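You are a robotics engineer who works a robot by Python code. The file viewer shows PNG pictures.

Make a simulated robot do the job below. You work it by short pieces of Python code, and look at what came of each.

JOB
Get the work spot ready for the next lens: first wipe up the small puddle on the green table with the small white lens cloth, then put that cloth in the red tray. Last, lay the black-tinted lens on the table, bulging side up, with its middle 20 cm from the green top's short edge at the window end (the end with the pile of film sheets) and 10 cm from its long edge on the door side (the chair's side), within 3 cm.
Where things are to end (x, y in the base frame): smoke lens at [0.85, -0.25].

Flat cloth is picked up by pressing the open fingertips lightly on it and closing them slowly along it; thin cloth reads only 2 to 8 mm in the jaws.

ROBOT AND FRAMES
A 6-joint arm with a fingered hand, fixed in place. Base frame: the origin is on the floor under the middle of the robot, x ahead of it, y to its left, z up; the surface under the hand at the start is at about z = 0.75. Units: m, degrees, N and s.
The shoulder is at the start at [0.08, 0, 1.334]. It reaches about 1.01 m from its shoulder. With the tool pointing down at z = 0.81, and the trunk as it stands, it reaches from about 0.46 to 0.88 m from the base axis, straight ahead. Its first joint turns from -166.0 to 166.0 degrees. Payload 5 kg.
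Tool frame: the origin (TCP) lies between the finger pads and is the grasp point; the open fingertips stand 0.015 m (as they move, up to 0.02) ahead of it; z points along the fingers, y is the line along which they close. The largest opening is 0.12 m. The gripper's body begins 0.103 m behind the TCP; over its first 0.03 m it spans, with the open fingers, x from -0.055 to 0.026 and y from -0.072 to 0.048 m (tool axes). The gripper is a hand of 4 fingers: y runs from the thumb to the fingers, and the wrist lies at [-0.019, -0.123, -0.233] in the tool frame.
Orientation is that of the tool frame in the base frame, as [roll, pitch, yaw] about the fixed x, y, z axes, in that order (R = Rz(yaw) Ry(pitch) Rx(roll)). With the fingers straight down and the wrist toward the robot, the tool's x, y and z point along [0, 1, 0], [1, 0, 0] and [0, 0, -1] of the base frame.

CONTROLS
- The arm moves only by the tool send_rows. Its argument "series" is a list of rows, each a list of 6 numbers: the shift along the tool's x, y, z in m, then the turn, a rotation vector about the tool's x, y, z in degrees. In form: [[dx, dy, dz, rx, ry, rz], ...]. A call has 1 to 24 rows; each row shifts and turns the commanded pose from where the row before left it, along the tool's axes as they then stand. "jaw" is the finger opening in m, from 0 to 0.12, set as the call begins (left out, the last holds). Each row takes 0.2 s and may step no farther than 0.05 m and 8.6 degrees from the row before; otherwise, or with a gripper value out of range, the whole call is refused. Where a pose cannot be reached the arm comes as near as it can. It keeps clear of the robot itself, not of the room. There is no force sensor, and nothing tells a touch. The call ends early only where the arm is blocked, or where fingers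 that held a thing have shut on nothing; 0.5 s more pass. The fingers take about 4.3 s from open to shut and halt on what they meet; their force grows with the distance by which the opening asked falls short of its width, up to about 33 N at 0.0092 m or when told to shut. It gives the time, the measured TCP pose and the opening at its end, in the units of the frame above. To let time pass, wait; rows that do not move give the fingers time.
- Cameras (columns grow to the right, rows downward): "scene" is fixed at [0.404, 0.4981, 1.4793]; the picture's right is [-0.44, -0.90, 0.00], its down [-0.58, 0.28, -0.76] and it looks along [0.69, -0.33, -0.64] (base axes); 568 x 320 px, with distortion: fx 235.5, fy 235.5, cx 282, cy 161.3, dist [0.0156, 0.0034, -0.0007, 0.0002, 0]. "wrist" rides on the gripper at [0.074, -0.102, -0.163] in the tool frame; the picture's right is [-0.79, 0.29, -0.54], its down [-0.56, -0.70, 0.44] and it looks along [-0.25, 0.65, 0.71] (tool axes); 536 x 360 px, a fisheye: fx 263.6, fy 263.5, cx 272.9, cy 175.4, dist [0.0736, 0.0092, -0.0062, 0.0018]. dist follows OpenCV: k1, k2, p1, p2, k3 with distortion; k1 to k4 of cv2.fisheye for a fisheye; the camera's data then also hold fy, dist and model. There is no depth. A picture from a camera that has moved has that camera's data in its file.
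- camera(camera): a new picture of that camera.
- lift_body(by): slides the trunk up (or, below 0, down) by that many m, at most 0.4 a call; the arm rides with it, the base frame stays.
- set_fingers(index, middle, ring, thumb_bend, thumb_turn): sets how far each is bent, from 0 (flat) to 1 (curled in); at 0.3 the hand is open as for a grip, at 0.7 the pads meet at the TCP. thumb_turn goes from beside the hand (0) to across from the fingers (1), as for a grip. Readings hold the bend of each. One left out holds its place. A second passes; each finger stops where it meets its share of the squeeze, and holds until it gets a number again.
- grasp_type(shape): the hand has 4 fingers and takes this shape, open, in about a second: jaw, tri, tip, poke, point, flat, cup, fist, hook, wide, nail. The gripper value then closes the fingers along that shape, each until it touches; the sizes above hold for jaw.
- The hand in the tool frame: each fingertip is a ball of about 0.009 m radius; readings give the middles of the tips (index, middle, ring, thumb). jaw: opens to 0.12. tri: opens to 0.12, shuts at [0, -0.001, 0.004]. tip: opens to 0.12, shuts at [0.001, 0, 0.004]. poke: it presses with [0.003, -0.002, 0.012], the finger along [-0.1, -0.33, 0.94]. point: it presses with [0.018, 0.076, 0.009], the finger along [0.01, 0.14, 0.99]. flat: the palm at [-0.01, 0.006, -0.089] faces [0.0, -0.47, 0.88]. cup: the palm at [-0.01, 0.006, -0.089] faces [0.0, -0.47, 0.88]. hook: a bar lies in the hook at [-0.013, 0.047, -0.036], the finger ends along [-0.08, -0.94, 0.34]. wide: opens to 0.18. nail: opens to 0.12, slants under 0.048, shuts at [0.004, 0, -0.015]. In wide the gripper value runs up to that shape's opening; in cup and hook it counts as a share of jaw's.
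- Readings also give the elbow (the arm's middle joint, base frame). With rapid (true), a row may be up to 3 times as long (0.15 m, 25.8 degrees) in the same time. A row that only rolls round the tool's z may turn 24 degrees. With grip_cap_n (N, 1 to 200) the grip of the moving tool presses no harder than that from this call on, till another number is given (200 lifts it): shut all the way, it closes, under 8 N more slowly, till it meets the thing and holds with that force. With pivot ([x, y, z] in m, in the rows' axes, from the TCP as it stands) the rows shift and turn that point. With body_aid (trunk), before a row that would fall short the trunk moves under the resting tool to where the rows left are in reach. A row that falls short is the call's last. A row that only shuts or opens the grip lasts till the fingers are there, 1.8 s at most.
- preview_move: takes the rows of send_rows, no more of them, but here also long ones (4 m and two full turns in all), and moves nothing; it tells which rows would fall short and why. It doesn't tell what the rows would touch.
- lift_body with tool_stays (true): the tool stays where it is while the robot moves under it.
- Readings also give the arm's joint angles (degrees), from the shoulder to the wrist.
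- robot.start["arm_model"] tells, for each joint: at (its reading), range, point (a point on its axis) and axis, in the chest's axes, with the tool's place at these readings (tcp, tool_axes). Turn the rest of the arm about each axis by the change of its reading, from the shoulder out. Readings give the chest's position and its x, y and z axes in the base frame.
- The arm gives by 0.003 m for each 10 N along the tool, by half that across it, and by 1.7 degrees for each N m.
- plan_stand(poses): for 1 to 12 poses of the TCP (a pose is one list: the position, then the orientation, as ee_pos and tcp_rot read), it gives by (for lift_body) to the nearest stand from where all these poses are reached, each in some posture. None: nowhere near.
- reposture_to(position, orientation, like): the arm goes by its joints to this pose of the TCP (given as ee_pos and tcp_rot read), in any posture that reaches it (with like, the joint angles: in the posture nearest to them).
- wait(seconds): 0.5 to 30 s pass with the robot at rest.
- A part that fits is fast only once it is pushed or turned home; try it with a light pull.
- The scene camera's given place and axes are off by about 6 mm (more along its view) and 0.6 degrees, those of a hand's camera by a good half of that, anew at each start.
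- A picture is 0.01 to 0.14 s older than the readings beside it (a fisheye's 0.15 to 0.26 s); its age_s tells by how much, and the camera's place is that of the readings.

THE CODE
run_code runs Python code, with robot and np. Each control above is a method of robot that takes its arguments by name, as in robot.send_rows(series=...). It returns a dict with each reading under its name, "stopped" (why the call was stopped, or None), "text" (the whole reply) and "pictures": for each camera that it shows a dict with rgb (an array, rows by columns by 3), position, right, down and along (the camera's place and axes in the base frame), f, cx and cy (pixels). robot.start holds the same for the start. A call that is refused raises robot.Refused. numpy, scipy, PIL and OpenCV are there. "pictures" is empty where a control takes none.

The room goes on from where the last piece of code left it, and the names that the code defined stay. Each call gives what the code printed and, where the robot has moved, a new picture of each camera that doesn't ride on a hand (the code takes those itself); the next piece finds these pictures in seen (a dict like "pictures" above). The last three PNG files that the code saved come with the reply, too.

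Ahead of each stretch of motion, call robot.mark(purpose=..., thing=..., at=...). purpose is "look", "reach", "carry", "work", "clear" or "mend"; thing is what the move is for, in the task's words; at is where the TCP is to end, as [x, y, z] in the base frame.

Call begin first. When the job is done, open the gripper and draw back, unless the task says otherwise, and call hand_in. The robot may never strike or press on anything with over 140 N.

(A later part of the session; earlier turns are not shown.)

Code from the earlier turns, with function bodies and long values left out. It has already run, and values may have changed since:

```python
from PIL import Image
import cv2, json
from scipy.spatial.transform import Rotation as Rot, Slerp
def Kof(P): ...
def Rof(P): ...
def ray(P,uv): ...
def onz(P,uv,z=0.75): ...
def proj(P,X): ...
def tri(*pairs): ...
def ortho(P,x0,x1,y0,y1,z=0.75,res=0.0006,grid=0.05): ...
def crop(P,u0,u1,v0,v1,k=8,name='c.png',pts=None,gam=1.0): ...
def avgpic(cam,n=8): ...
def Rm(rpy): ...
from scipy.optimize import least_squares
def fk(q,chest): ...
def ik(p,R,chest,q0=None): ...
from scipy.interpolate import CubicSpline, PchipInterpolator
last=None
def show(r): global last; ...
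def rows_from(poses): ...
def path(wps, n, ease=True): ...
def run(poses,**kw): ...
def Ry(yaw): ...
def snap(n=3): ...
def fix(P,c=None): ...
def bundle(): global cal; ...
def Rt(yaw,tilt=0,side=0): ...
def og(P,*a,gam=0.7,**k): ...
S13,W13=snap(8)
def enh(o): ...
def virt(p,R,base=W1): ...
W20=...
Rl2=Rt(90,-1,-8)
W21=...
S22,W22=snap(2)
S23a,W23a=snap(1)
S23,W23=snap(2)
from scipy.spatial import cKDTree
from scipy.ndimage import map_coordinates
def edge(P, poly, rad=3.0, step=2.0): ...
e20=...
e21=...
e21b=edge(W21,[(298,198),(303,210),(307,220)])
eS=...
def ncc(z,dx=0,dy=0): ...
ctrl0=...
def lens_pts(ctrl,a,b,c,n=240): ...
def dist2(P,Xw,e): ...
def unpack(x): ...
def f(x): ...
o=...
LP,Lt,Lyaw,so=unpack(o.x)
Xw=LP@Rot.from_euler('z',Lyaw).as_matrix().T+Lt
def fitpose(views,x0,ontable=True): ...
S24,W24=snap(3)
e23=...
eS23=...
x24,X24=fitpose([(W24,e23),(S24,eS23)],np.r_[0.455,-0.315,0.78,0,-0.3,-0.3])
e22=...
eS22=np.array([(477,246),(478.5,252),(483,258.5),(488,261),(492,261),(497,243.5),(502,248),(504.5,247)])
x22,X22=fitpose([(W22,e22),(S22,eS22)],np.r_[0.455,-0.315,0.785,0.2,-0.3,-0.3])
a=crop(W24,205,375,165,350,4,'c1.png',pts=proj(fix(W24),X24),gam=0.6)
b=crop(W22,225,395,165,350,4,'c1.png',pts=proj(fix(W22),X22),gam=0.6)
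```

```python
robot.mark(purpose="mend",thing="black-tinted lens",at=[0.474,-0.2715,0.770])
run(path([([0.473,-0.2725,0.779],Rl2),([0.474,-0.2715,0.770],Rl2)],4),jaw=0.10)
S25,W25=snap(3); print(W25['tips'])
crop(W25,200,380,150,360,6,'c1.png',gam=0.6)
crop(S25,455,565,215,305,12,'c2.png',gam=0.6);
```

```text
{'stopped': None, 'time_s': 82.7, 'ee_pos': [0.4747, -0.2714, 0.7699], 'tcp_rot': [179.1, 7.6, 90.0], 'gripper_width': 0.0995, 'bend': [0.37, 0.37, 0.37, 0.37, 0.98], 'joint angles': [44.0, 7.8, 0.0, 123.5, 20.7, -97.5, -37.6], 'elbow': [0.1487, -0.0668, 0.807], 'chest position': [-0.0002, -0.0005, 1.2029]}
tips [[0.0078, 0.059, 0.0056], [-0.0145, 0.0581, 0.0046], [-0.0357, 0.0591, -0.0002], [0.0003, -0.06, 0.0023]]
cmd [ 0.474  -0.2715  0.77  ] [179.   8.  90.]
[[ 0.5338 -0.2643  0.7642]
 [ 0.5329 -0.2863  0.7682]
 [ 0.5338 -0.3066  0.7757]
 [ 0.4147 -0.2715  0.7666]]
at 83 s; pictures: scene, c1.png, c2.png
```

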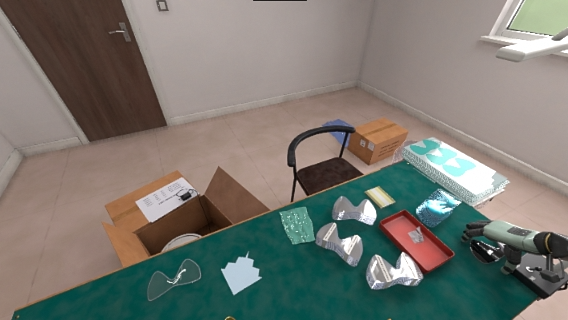

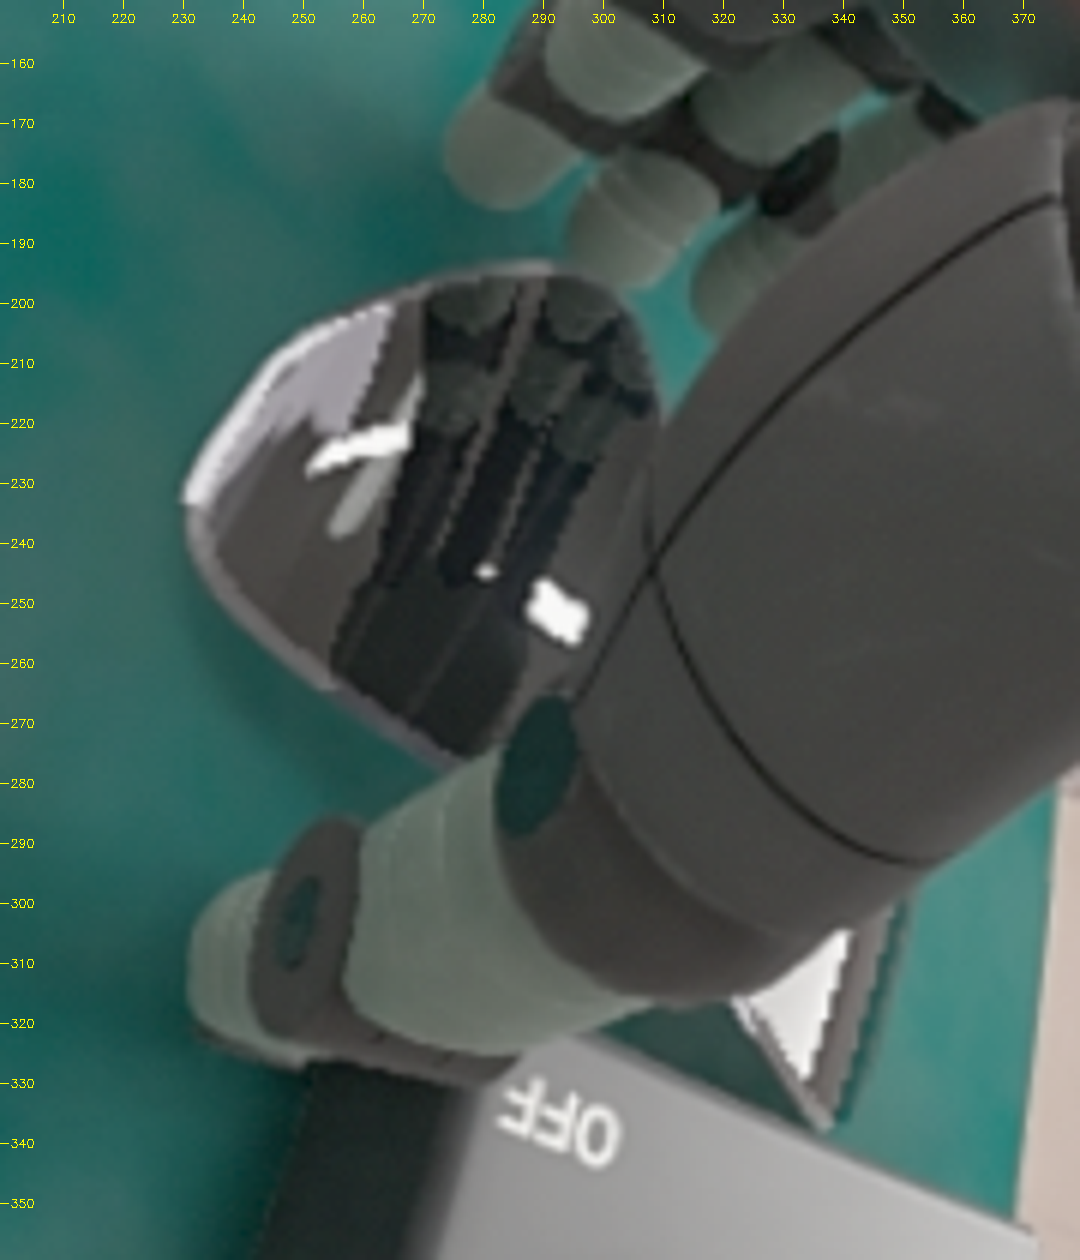

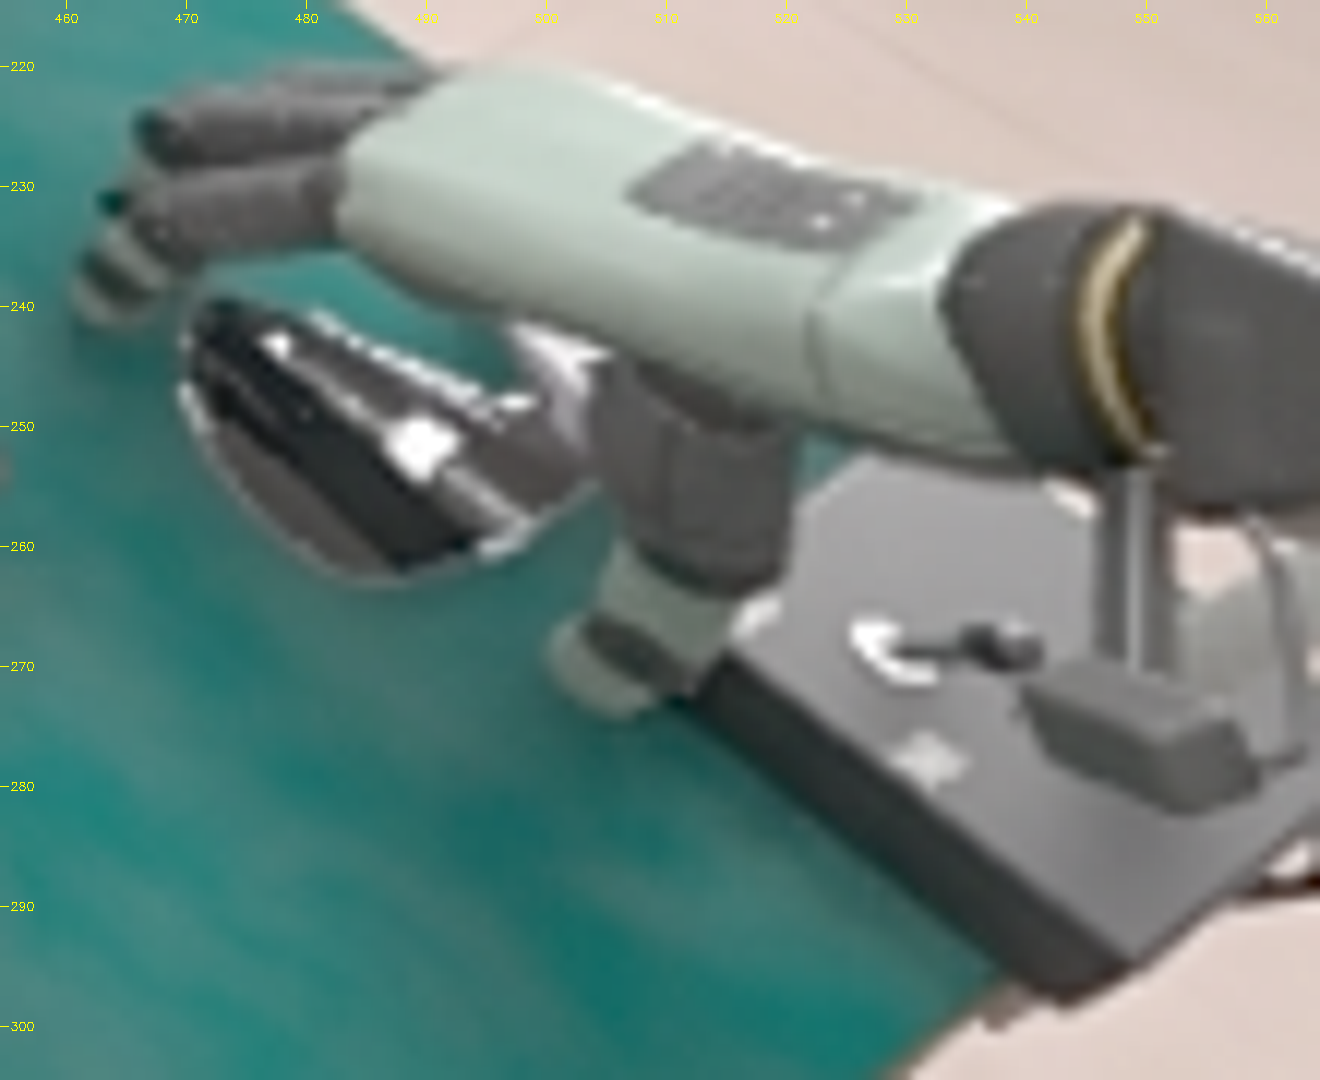

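```python
S26,W26=snap(3)
print(np.abs(W26['rgb'][170:330,220:380].astype(float)-W25['rgb'][170:330,220:380]).mean())
e26=np.r_[edge(W26,[(274,277.5),(262,270),(249,261),(237,250),(230.5,238),(231.5,227),(239,215),(250,205.5),(265,198.5),(281,193.5),(291,193)]),edge(W26,[(305,202),(308.5,209),(309.5,216)]),edge(W26,[(323,320),(328,327),(334,335)],2)]
eS26=np.r_[edge(S26,[(470,243),(470,248),(473.5,255),(480,261.5),(486,263.5),(493,262.3),(499,259),(503,255.5)],2,1),edge(S26,[(477,239.5),(485,242.3),(492,246),(496,247),(498.5,246),(496.5,242)],2,1)]
e23=np.r_[edge(W24,[(240,274),(230,263),(221,251),(218.5,240),(223,228),(235,213),(250,201),(266,195.3)]),[(285,193.8),(300,194),(309,199),(313.5,210)],[(294,311),(299,320),(304,327)]]
views=[[(W20,e20),(W21,np.r_[e21,e21b]),(S13,eS)],[(W22,e22),(S22,eS22)],[(W24,e23),(S24,eS23)],[(W26,e26),(S26,eS26)]]
P0=[np.r_[Lt,0,0,Lyaw],x22,np.r_[0.458,-0.318,0.782,0,-0.38,-0.27],np.r_[0.463,-0.32,0.776,0,0,-0.27]]
def unp(x):
    ctrl=ctrl0+x[4:26].reshape(-1,2); ctrl[0,0]=ctrl[-1,0]=0
    return lens_pts(ctrl,x[0],x[1],0),x[2:4],x[26:].reshape(-1,6)
def f(x):
    Lp,s,ps=unp(x); r=list(x[4:26]/0.004)+list(s/0.005)
    for i,(vs,p) in enumerate(zip(views,ps)):
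        Xw=Lp@Rot.from_rotvec(p[3:]).as_matrix().T+p[:3]
        for P,e in vs: r+=list(dist2(P,Xw+([s[0],s[1],0] if P['model']!='fisheye' else 0),e))
        r.append((Xw[120:,2].min()-0.751)/0.0005)
        if i!=1: r.append((Xw[:120,2].min()-0.751)/0.0005)
    return np.array(r)
o2=least_squares(f,np.r_[o.x[4:6],so,o.x[9:],np.ravel(P0)],loss='soft_l1',x_scale=np.r_[.3,.3,[.001]*24,([.001]*3+[.02]*3)*4])
LP,so,ps=unp(o2.x); print(o2.x[:4],np.sqrt(np.mean(o2.fun**2)))
for p in ps: print(p[:3],Rot.from_rotvec(p[3:]).as_euler('xyz',degrees=True))
XW=[LP@Rot.from_rotvec(p[3:]).as_matrix().T+p[:3] for p in ps]
print(np.c_[XW[0][:121:5],XW[3][:121:5]])
ims=[crop(P,205,385,165,350,3,'c1.png',pts=proj(fix(P),XW[i]),gam=0.6) for P,i in ((W20,0),(W21,0),(W22,1),(W24,2),(W26,3),(W25,3))]
Image.fromarray(np.vstack([np.hstack(ims[:3]),np.hstack(ims[3:])])).save('c1.png')
crop(S26,455,535,220,280,14,'c2.png',pts=np.r_[proj(fix(S26),XW[3]+[so[0],so[1],0]),proj(fix(S26),S26['tips']+[so[0],so[1],0])],gam=0.6);
```

```text
0.5538541666666666
[ 4.6044  1.529  -0.0027  0.007 ] 0.4194676600471115
[ 0.4606 -0.3168  0.7756] [-0.046   0.0298  0.2464]
[ 0.4607 -0.3247  0.7889] [  6.3891 -22.9889 -16.1503]
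[ 0.4581 -0.3201  0.7828] [ -0.1885 -26.6772 -11.2953]
[ 0.4692 -0.3205  0.7759] [  0.0867  -0.4392 -12.4025]
[[ 0.433  -0.3169  0.7744  0.4423 -0.3146  0.7745]
 [ 0.4316 -0.3078  0.7739  0.4429 -0.3054  0.774 ]
 [ 0.429  -0.2987  0.7725  0.4424 -0.296   0.7726]
 [ 0.4273 -0.2897  0.7705  0.4427 -0.2868  0.7706]
 [ 0.4266 -0.2805  0.7677  0.4441 -0.2777  0.7678]
 [ 0.4268 -0.2708  0.764   0.4464 -0.2682  0.7642]
 [ 0.428  -0.2607  0.7594  0.4498 -0.2586  0.7596]
 [ 0.4312 -0.252   0.7548  0.4549 -0.2508  0.7551]
 [ 0.4377 -0.2464  0.7519  0.4625 -0.2468  0.7522]
 [ 0.447  -0.2441  0.7509  0.472  -0.2466  0.7512]
 [ 0.4569 -0.2436  0.7508  0.4818 -0.2483  0.7513]
 [ 0.4663 -0.2443  0.7513  0.4908 -0.251   0.7518]
 [ 0.475  -0.2463  0.7523  0.4989 -0.2549  0.7529]
 [ 0.4832 -0.2498  0.7541  0.5062 -0.2601  0.7548]
 [ 0.4913 -0.2547  0.7564  0.5129 -0.2667  0.7571]
 [ 0.4995 -0.2611  0.7589  0.5195 -0.2746  0.7597]
 [ 0.5062 -0.2684  0.7616  0.5244 -0.2833  0.7624]
 [ 0.5071 -0.2762  0.7647  0.5236 -0.2911  0.7655]
 [ 0.5014 -0.2837  0.768   0.5164 -0.2972  0.7687]
 [ 0.4932 -0.2901  0.7706  0.5069 -0.3015  0.7713]
 [ 0.4853 -0.2949  0.7724  0.4981 -0.3045  0.773 ]
 [ 0.4776 -0.2992  0.7737  0.4897 -0.3071  0.7742]
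 [ 0.4693 -0.3041  0.7747  0.4805 -0.31    0.7751]
 [ 0.4606 -0.3104  0.7754  0.4706 -0.3143  0.7757]
 [ 0.4569 -0.3176  0.7756  0.4655 -0.3204  0.7758]]
at 83 s; pictures: c1.png, c2.png
```

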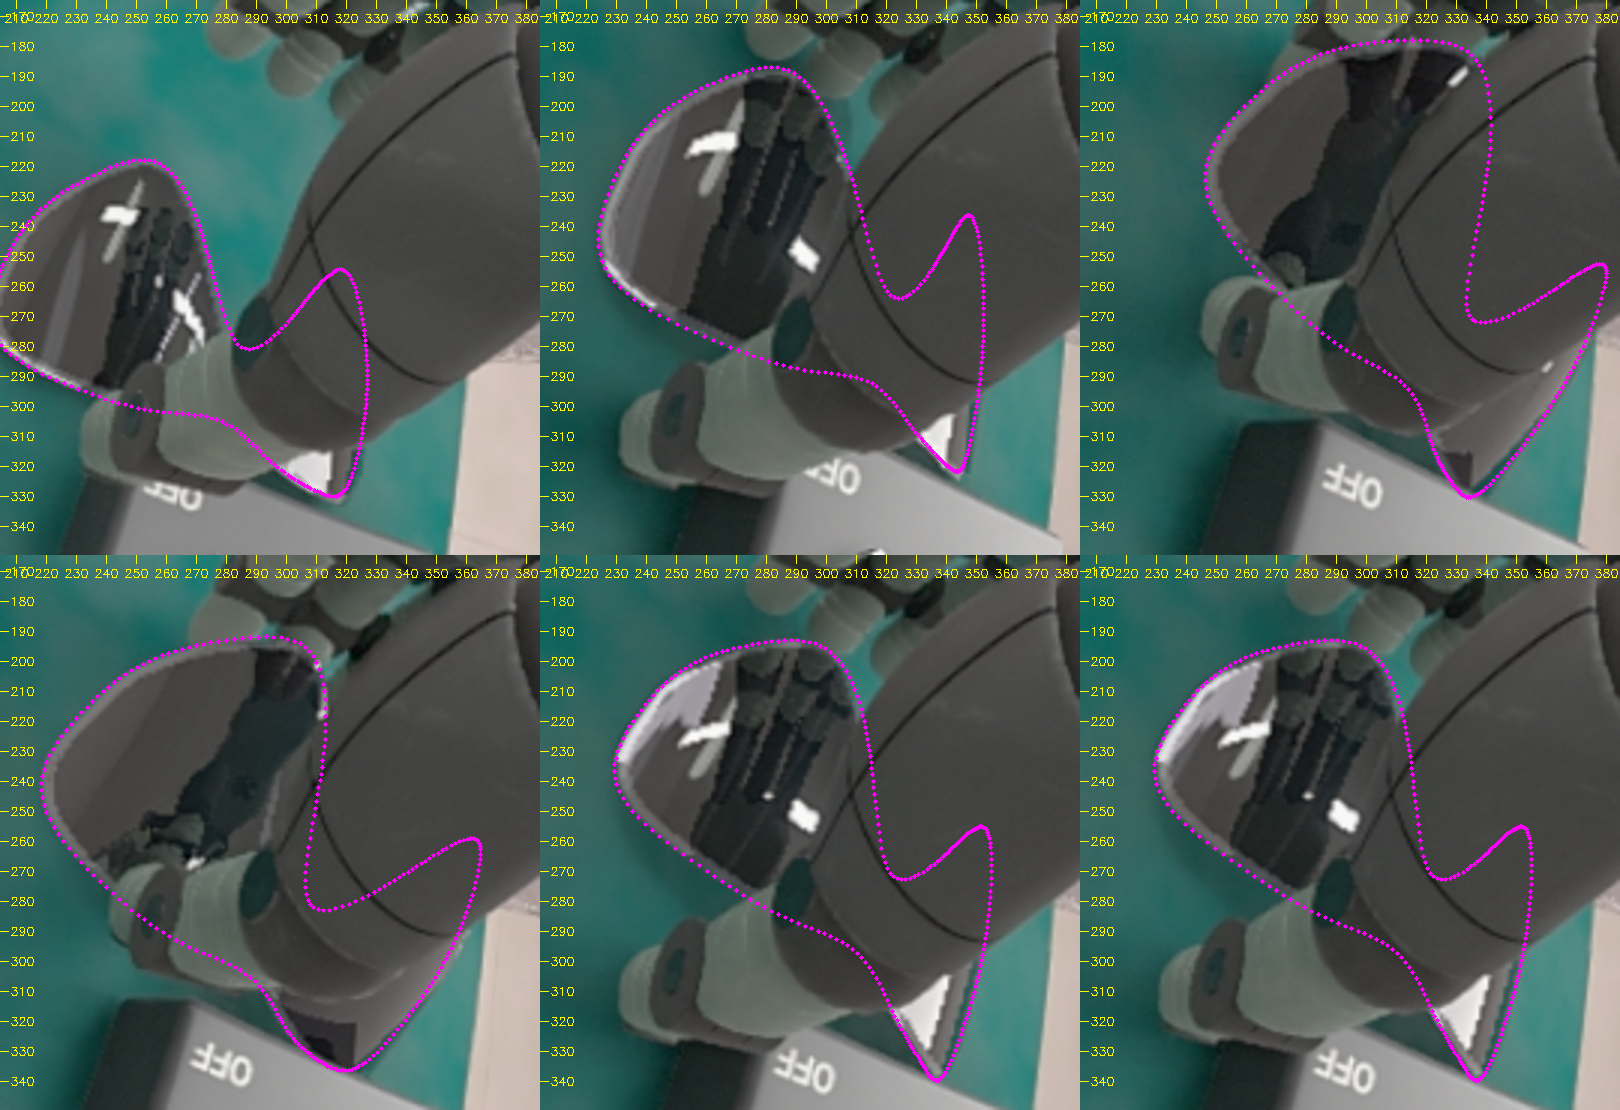

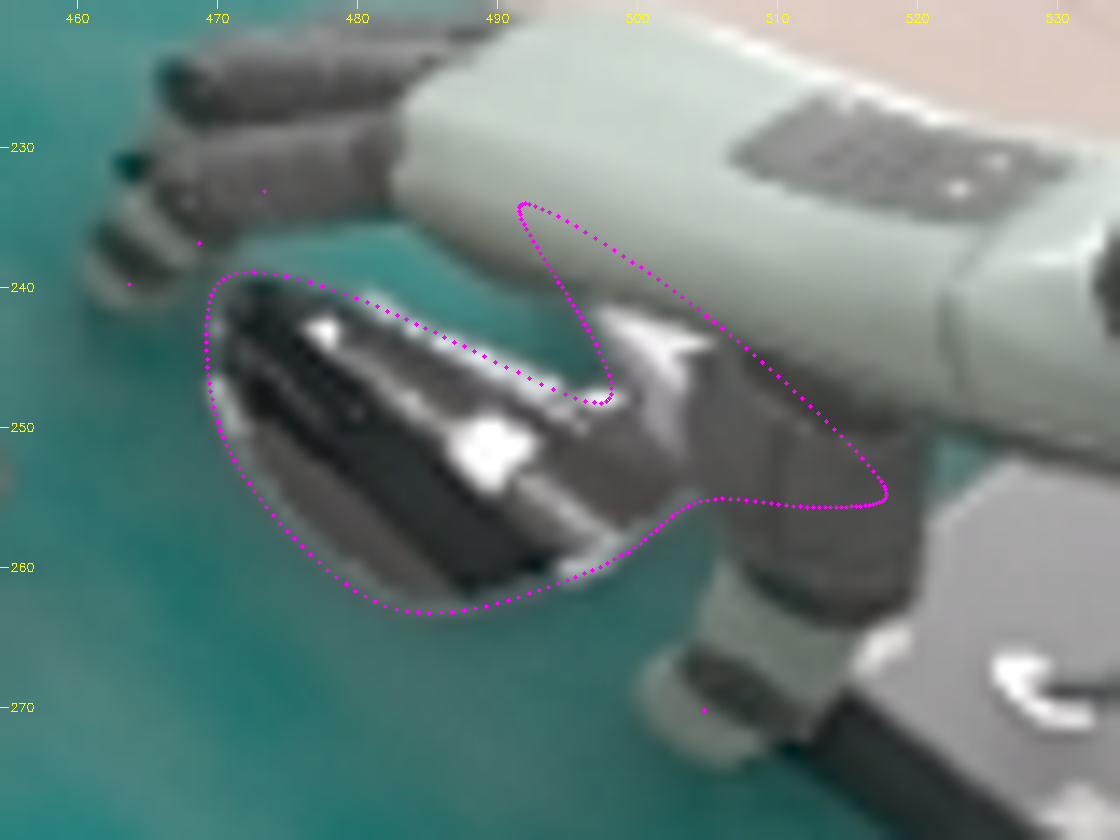

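```python
Xc=CubicSpline(np.arange(len(XW[3])),XW[3])(np.linspace(0,len(XW[3])-1,2400))
def contacts(x):
    p=x[:3]; R=Rt(*x[3:6]); h=x[6]
    T=p+np.array([[0.008,h,0.0052],[-0.0146,h,0.0045],[0,-h,0.0035]])@R.T
    C=np.array([Xc[np.argmin(np.linalg.norm(Xc-t,axis=1))] for t in T]); return p,R,T,C
def fg(x):
    p,R,T,C=contacts(x); D=(T-C)@R; d=np.linalg.norm(D,axis=1)
    return np.r_[(d-[0.009,0.009,0.010])*1000,(D[:,2]+0.0015)*1000,(D[0,0]+D[1,0])*1000,D[2,0]*300]
og_=least_squares(fg,np.r_[0.483,-0.280,0.772,80,-1,-20,0.049],x_scale=[.001]*3+[1]*3+[.001],diff_step=1e-3)
p,R,T,C=contacts(og_.x); print(og_.x,og_.fun); print(T);print(C);print((T-C)@R)
print(ik(p,R,1.203,last['joint angles']))
for yaw in (80,70,90): print(yaw,ik(np.array([0.86,-0.225,0.772]),Rt(yaw,*og_.x[4:6]),1.203))
print('open thumb',p+R@[0,-0.06,0.0035],'ring',p+R@[-0.036,0.049,0],p+R@[-0.036,0.035,0],p+R@[-0.036,0.01,0])
print([ (h,round(np.linalg.norm(Xc-(p+R@[-0.036,h,0]),axis=1).min(),4)) for h in (0.045,0.04,0.035,0.03,0.02,0.01)])
```

```text
[  0.4838  -0.2748   0.7693  78.9579   0.0588 -18.9357   0.048 ] [-0.0378  0.0464 -0.0026  0.0448 -0.042  -0.0039  0.0285  0.2079]
[[ 0.5321 -0.2782  0.7617]
 [ 0.528  -0.299   0.7697]
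 [ 0.4365 -0.2667  0.766 ]]
[[ 0.5238 -0.2818  0.7619]
 [ 0.5214 -0.2936  0.7667]
 [ 0.446  -0.2697  0.7648]]
[[ 0.0048  0.0074 -0.0015]
 [-0.0048  0.0075 -0.0015]
 [ 0.0007 -0.0099 -0.0015]]
(array([ 33.5,   4.8,   0. , 126.6,  -0.5, -90.5, -29.1]), 0.0)
80 (array([ 12.4,  51.7,   0. ,  47.7, -15.4, -61.4,  -6.1]), 0.0)
70 (array([ 10.7,  54.6,   0. ,  41.8, -23.5, -62.4,   7.5]), 0.0)
90 (array([ 14.3,  50.2,   0. ,  50.8,  -6.8, -60.6, -19.5]), 0.0)
open thumb [ 0.4247 -0.2644  0.766 ] ring [ 0.5254 -0.3176  0.7809] [ 0.5117 -0.3149  0.7809] [ 0.4871 -0.3101  0.781 ]
[(0.045, np.float64(0.0227)), (0.04, np.float64(0.0198)), (0.035, np.float64(0.0171)), (0.03, np.float64(0.0145)), (0.02, np.float64(0.0101)), (0.01, np.float64(0.0067))]
at 83 s; pictures: none, as the robot has not moved
```

```python
Rl3=Rt(79,0,-19.2); g=np.array([0.4835,-0.2748,0.7697])
robot.mark(purpose="mend",thing="black-tinted lens",at=list(map(float,g)))
run(path([(g,Rl3)],5))
run([(g,Rl3)],jaw=0.086,grip_cap_n=6)
S27,W27=snap(3); print(W27['tips'])
crop(W27,200,380,150,360,6,'c1.png',pts=np.r_[proj(fix(W27),XW[3]),proj(fix(W27),W27['tips'])],gam=0.6)
crop(S27,450,540,215,290,14,'c2.png',gam=0.6);
```

```text
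{'stopped': None, 'time_s': 84.0, 'ee_pos': [0.4842, -0.2746, 0.7702], 'tcp_rot': [-180.0, 19.1, 79.2], 'gripper_width': 0.0995, 'bend': [0.37, 0.37, 0.37, 0.37, 0.98], 'joint angles': [33.5, 4.8, 0.0, 126.4, -0.6, -90.3, -29.4], 'elbow': [0.1401, -0.0386, 0.8019], 'chest position': [-0.0001, -0.0005, 1.2029]}
tips [[0.0078, 0.059, 0.0056], [-0.0145, 0.0581, 0.0046], [-0.0359, 0.0596, 0.0001], [0.0003, -0.06, 0.0023]]
cmd [ 0.4835 -0.2748  0.7697] [180.   19.2  79. ]
{'stopped': None, 'time_s': 84.9, 'ee_pos': [0.4841, -0.2748, 0.7704], 'tcp_rot': [-180.0, 19.2, 79.3], 'gripper_width': 0.0862, 'bend': [0.41, 0.41, 0.41, 0.41, 0.99], 'joint angles': [33.6, 4.7, 0.0, 126.5, -0.4, -90.2, -29.5], 'elbow': [0.1388, -0.0407, 0.8011], 'chest position': [-0.0002, -0.0005, 1.2029]}
tips [[0.0083, 0.0517, 0.005], [-0.0158, 0.0516, 0.0047], [-0.0365, 0.053, 0.0], [-0.0004, -0.0528, 0.0048]]
cmd [ 0.4835 -0.2748  0.7697] [180.   19.2  79. ]
[[ 0.5361 -0.2783  0.7629]
 [ 0.5317 -0.3006  0.7712]
 [ 0.5298 -0.3185  0.7824]
 [ 0.4319 -0.2669  0.766 ]]
at 85 s; pictures: scene, c1.png, c2.png
```

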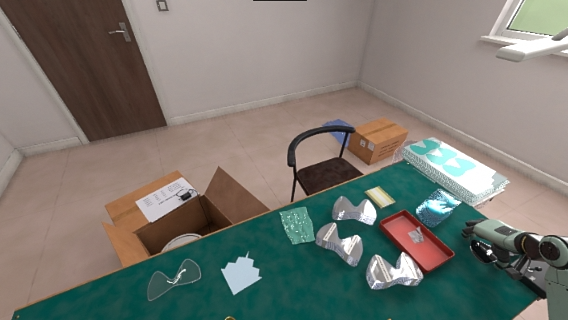

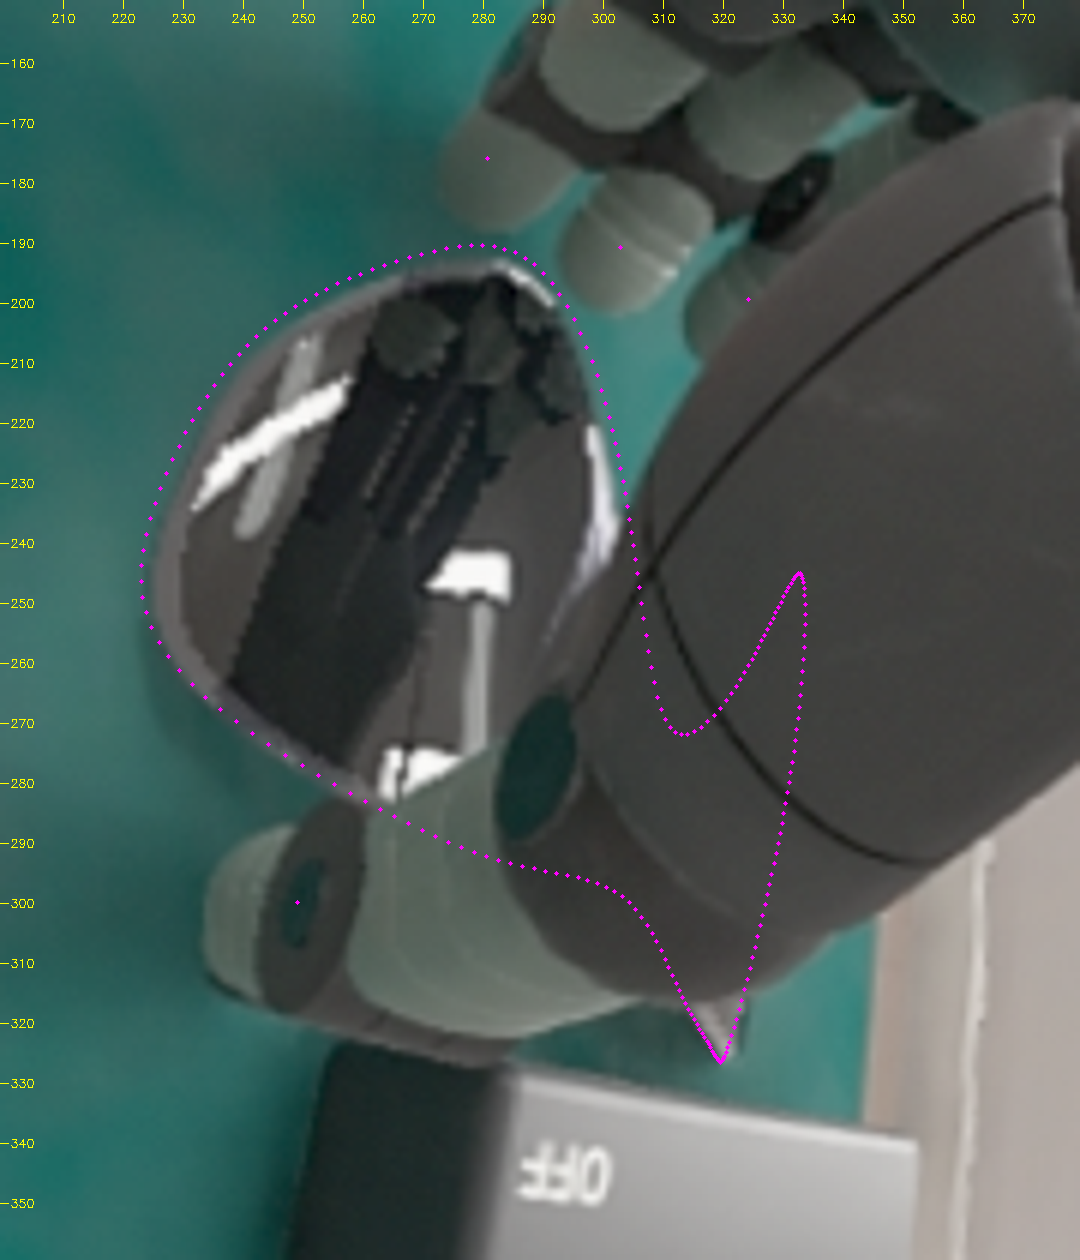

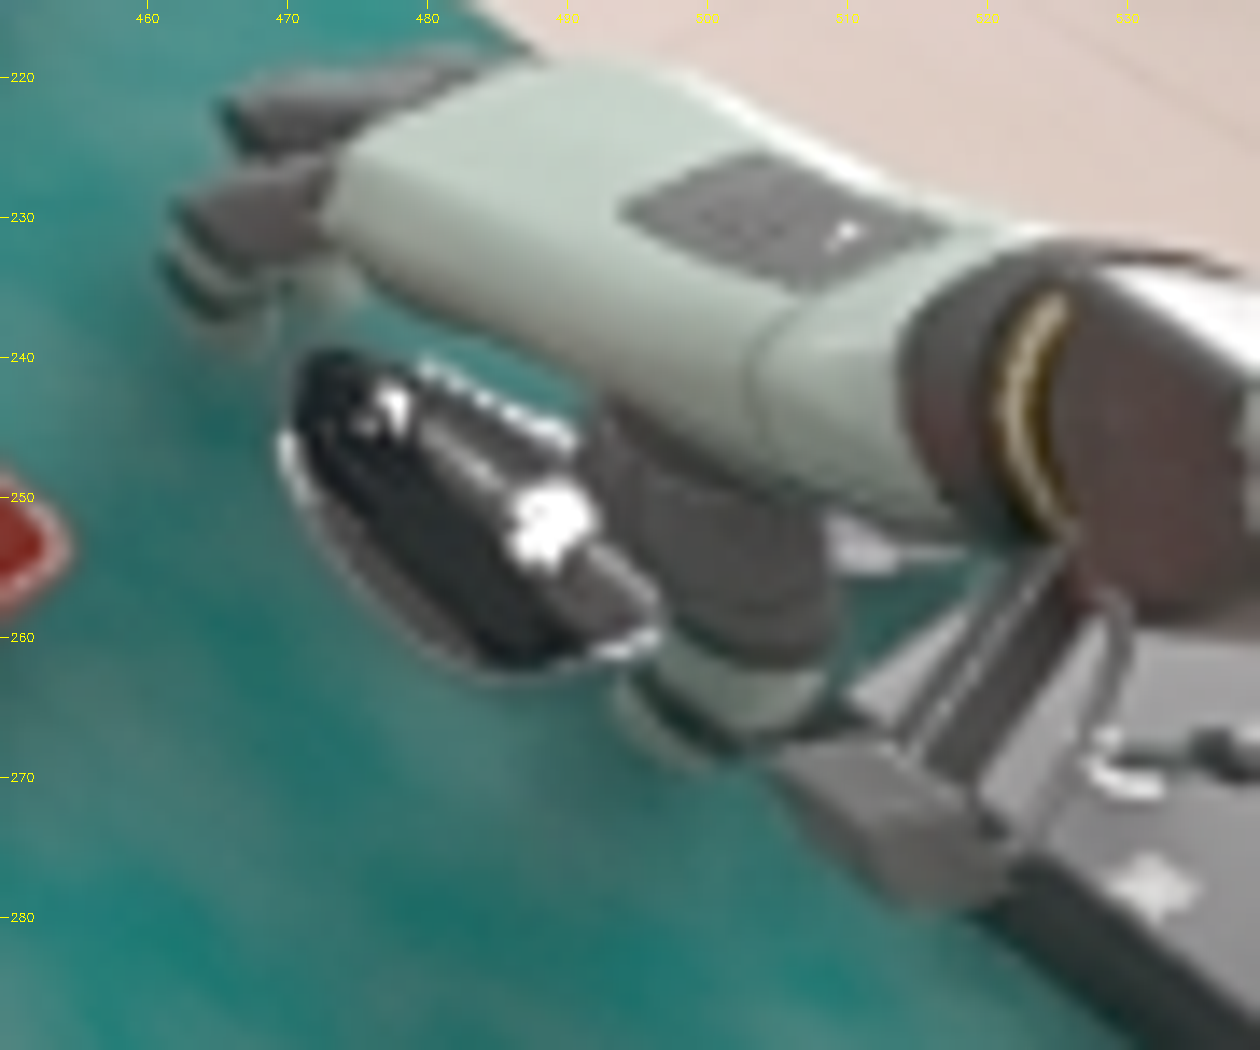

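```python
g=g+[-0.0005,0,-0.0008]
run([(g,Rl3)]*6,jaw=0.06,grip_cap_n=6)
S28,W28=snap(2); print(W28['tips'])
crop(W28,200,380,150,360,6,'c1.png',pts=np.r_[proj(fix(W28),XW[3]),proj(fix(W28),W28['tips'])],gam=0.6)
crop(S28,450,540,215,290,14,'c2.png',gam=0.6);
```

```text
{'stopped': None, 'time_s': 86.9, 'ee_pos': [0.4845, -0.2746, 0.7701], 'tcp_rot': [-180.0, 19.2, 79.3], 'gripper_width': 0.0719, 'bend': [0.46, 0.46, 0.51, 0.46, 0.99], 'joint angles': [33.6, 4.6, 0.0, 126.6, -0.4, -90.2, -29.6], 'elbow': [0.1403, -0.0391, 0.7985], 'chest position': [-0.0003, -0.0004, 1.2029]}
tips [[0.008, 0.0436, 0.0051], [-0.0152, 0.0451, 0.0052], [-0.0359, 0.0392, -0.0006], [-0.0005, -0.0469, 0.0041]]
cmd [ 0.483  -0.2748  0.7689] [180.   19.2  79. ]
[[ 0.5284 -0.2769  0.7627]
 [ 0.5258 -0.2988  0.7702]
 [ 0.5168 -0.315   0.7825]
 [ 0.4381 -0.2677  0.7664]]
at 87 s; pictures: scene, c1.png, c2.png
```

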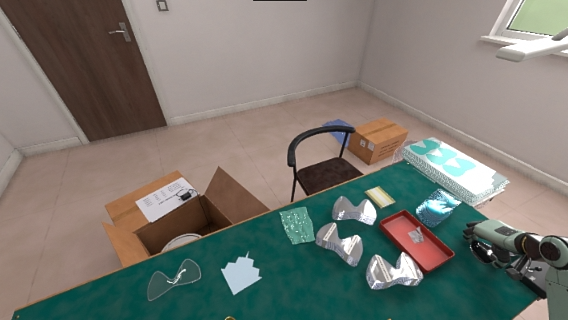

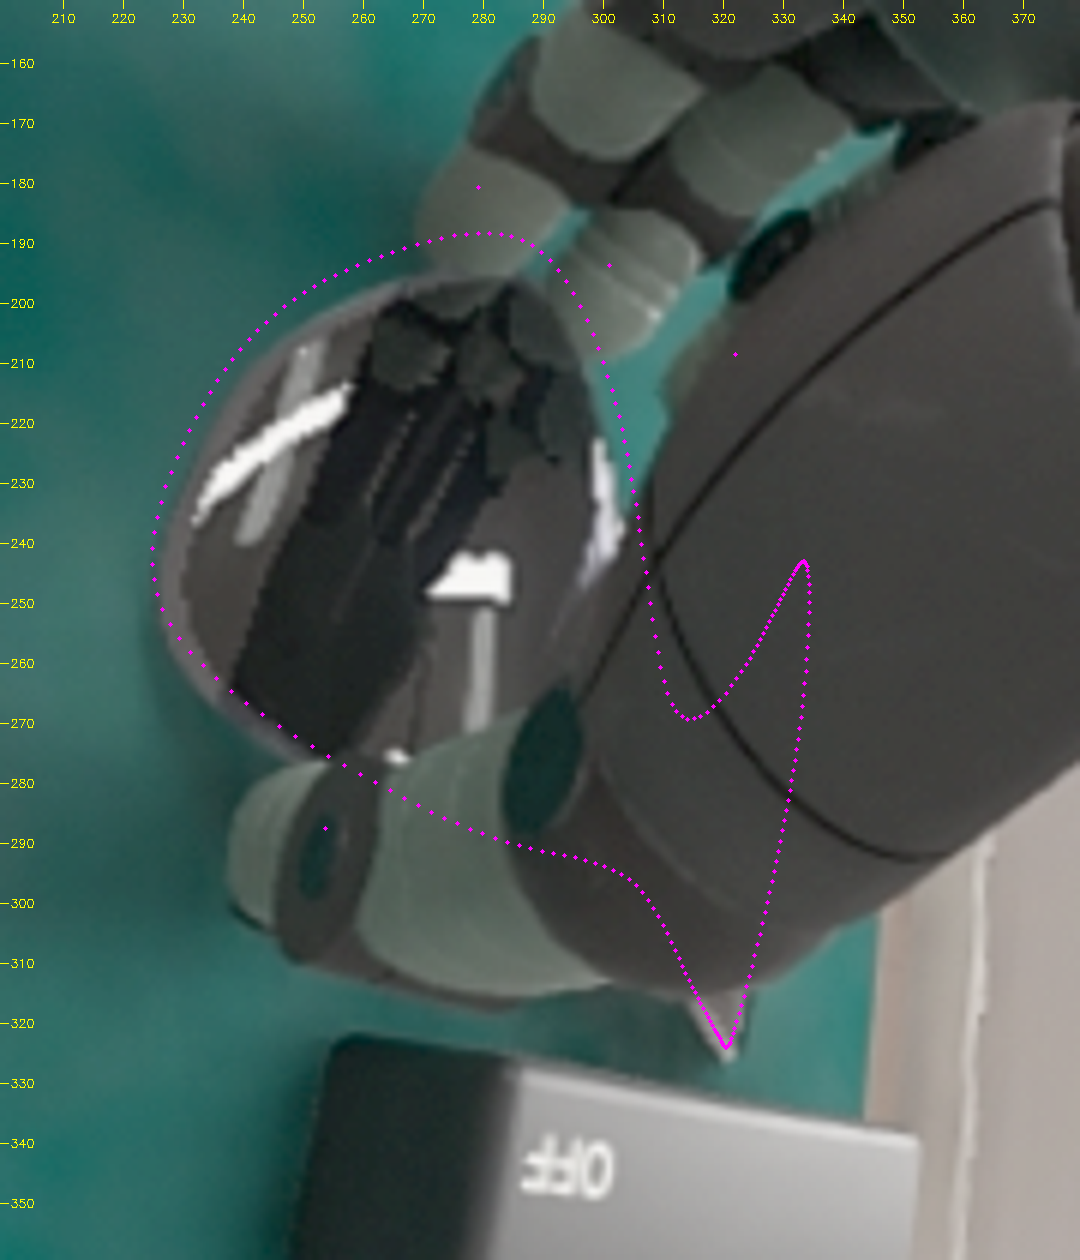

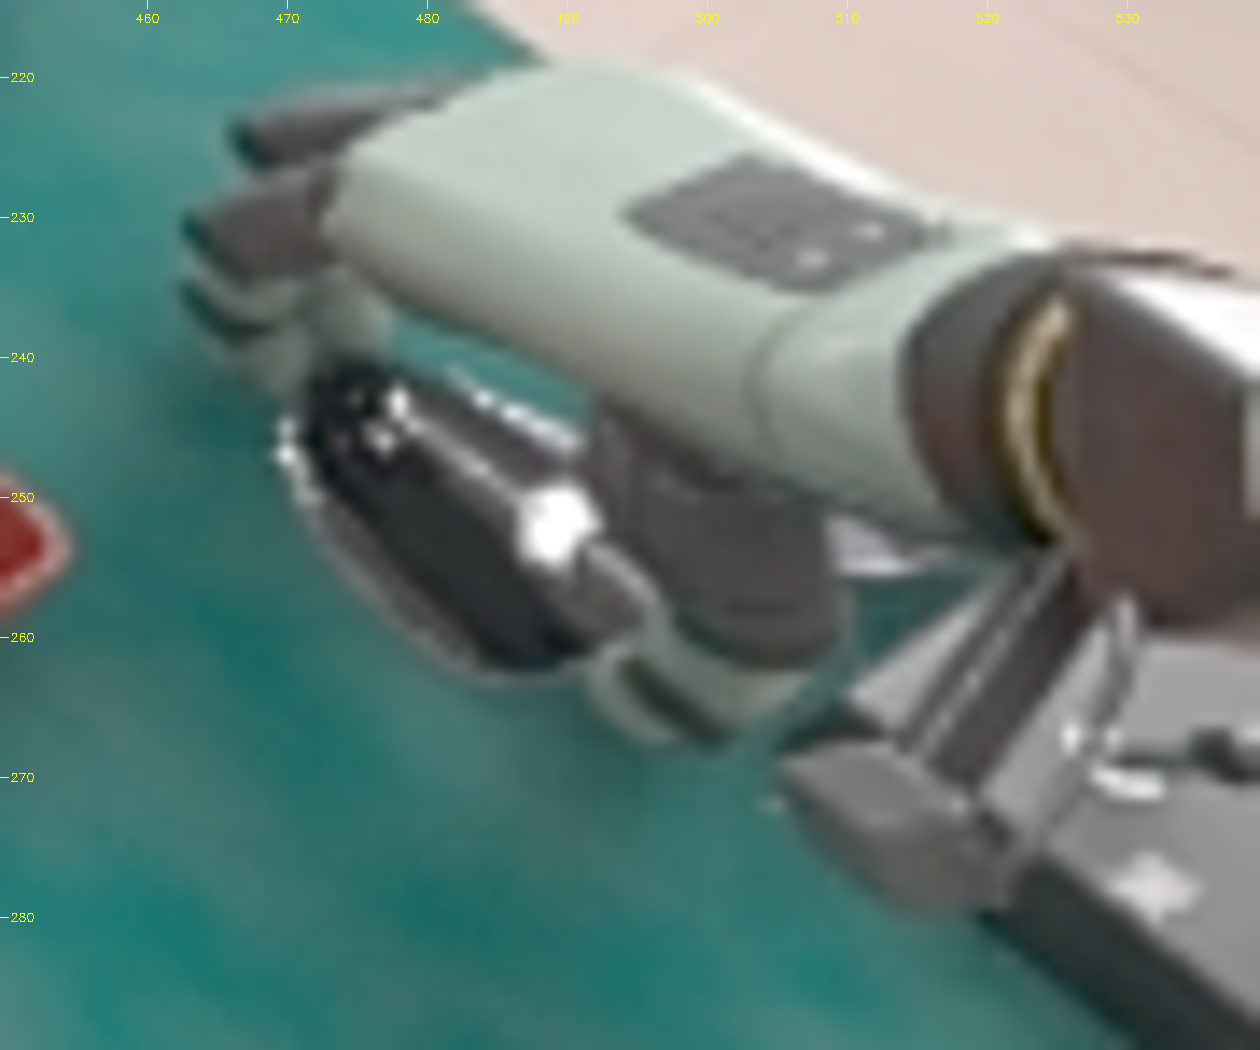

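```python
robot.mark(purpose="carry",thing="black-tinted lens",at=[0.489,-0.275,0.783])
run(path([(g+[0.006,0,0.014],Rl3)],5))
S29,W29=snap(2); print(W29['tips'])
a=crop(W28,205,375,160,350,4,'c1.png',gam=0.6);b=crop(W29,205,375,160,350,4,'c1.png',gam=0.6)
Image.fromarray(np.hstack([a,b])).save('c1.png')
crop(S29,450,540,215,290,14,'c2.png',gam=0.6);
```

```text
{'stopped': None, 'time_s': 88.3, 'ee_pos': [0.4888, -0.274, 0.7822], 'tcp_rot': [-180.0, 19.1, 79.3], 'gripper_width': 0.0719, 'bend': [0.47, 0.46, 0.51, 0.46, 0.99], 'joint angles': [33.2, 6.4, 0.0, 127.0, -0.7, -92.4, -29.2], 'elbow': [0.1508, -0.0485, 0.8031], 'chest position': [-0.0003, -0.0006, 1.2029]}
tips [[0.008, 0.0436, 0.0051], [-0.0152, 0.0451, 0.0052], [-0.0359, 0.0392, -0.0006], [-0.0005, -0.0469, 0.0041]]
cmd [ 0.489  -0.2748  0.7829] [180.   19.2  79. ]
[[ 0.5327 -0.2763  0.7748]
 [ 0.5301 -0.2982  0.7823]
 [ 0.5211 -0.3144  0.7945]
 [ 0.4424 -0.2671  0.7785]]
at 88 s; pictures: scene, c1.png, c2.png
```

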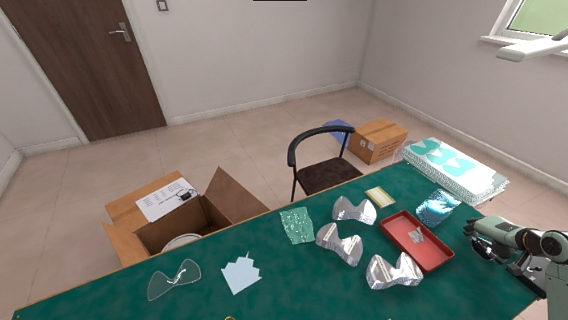

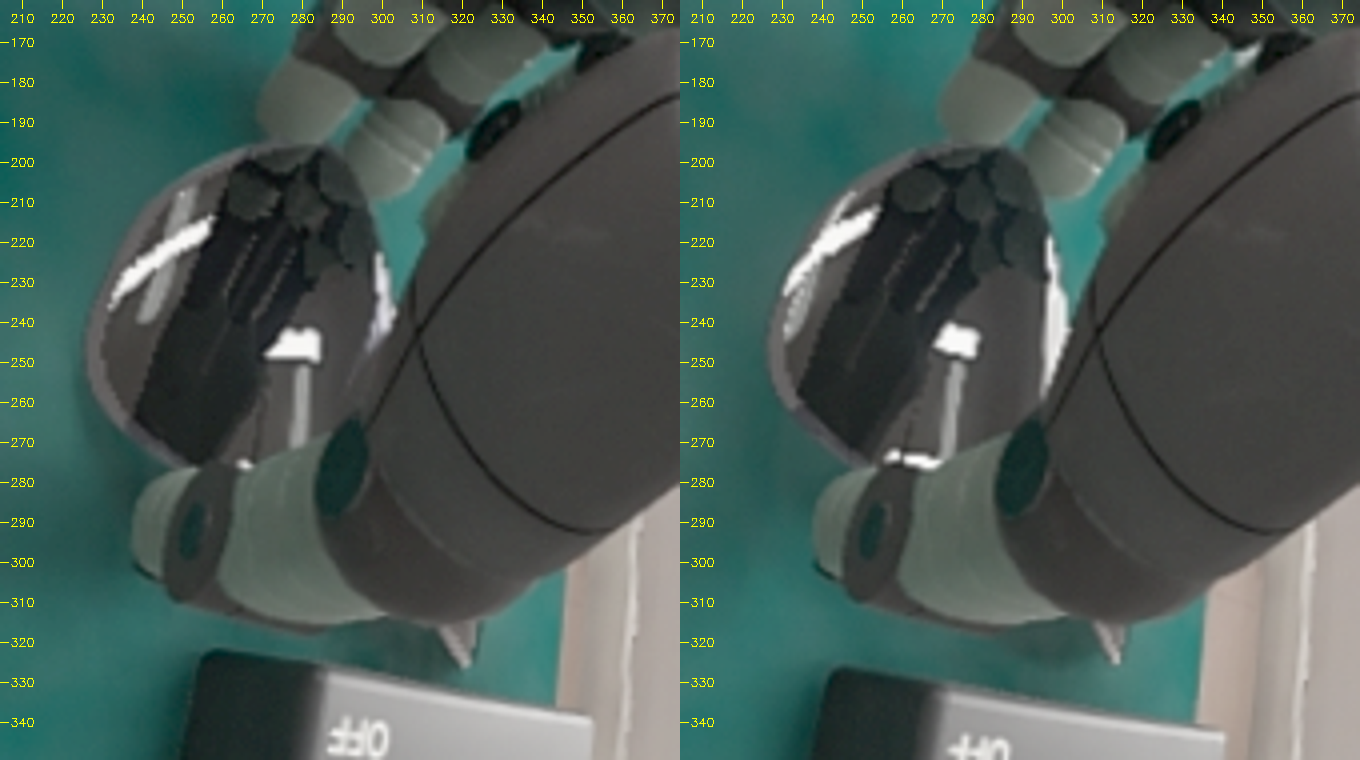

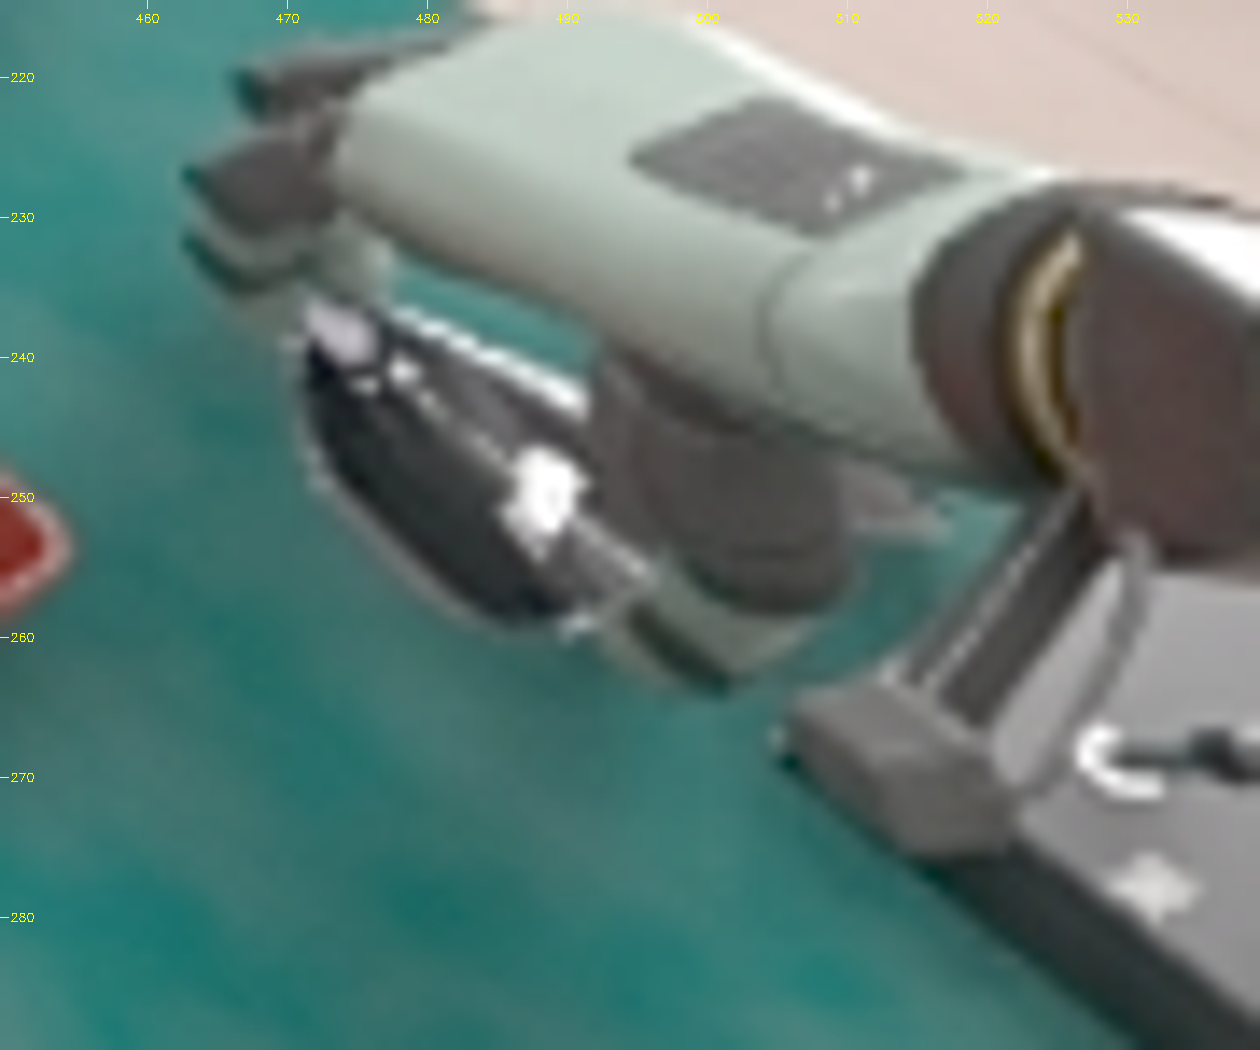

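```python
S30,W30=snap(3)
crop(W30,205,345,175,340,7,'c1.png',gam=0.6)
def inhand(W,poly,extra,x0):
    e=np.r_[edge(W,poly),extra]
    def f(x):
        Xt=LP@Rot.from_rotvec(x[3:]).as_matrix().T+x[:3]; Xw=Xt@W['R'].T+W['tcp']
        return np.r_[dist2(W,Xw,e),((Xt[[25,83]]-ref[[25,83]])/0.001).ravel()]
    o=least_squares(f,x0,loss='soft_l1',x_scale=[.001]*3+[.02]*3); x=o.x
    Rw_=W['R']@Rot.from_rotvec(x[3:]).as_matrix(); t=W['R']@x[:3]+W['tcp']; Xw=LP@Rw_.T+t
    print('lens',t,Rot.from_matrix(Rw_).as_euler('xyz',degrees=True),'ends z',Xw[:120,2].min(),Xw[120:,2].min(),'rms',np.sqrt(np.mean(o.fun**2)))
    return x,Xw
RL=Rot.from_rotvec(ps[3][3:]).as_matrix()
xh0=np.r_[W27['R'].T@(ps[3][:3]-W27['tcp'])+[0,-0.002,0],Rot.from_matrix(W27['R'].T@RL).as_rotvec()]
ref=LP@Rot.from_rotvec(xh0[3:]).as_matrix().T+xh0[:3]
poly=[(246,274.5),(235,267),(227.5,256),(226,243),(230,226),(240,210),(253,201),(267,196)]
xh28,X28=inhand(W28,poly,[(298,216),(301.5,226),(303.5,237),(316,320),(319,325)],xh0)
xh30,X30=inhand(W30,poly,[(296,216),(299.5,227),(302,239),(309.5,318),(313,324.5)],xh0)
a=crop(W28,205,375,160,350,4,'c2.png',gam=0.6,pts=proj(fix(W28),X28));b=crop(W30,205,375,160,350,4,'c2.png',gam=0.6,pts=proj(fix(W30),X30))
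Image.fromarray(np.hstack([a,b])).save('c2.png')
```

```text
lens [ 0.4664 -0.3224  0.7739] [  1.7214   1.5446 -11.7877] ends z 0.751490483067423 0.7470961608218428 rms 0.6018694986261984
lens [ 0.472  -0.3209  0.7869] [  5.7623   4.1674 -13.4621] ends z 0.7696162577687203 0.7550739494322283 rms 0.8584311476504513
at 88 s; pictures: c1.png, c2.png
```

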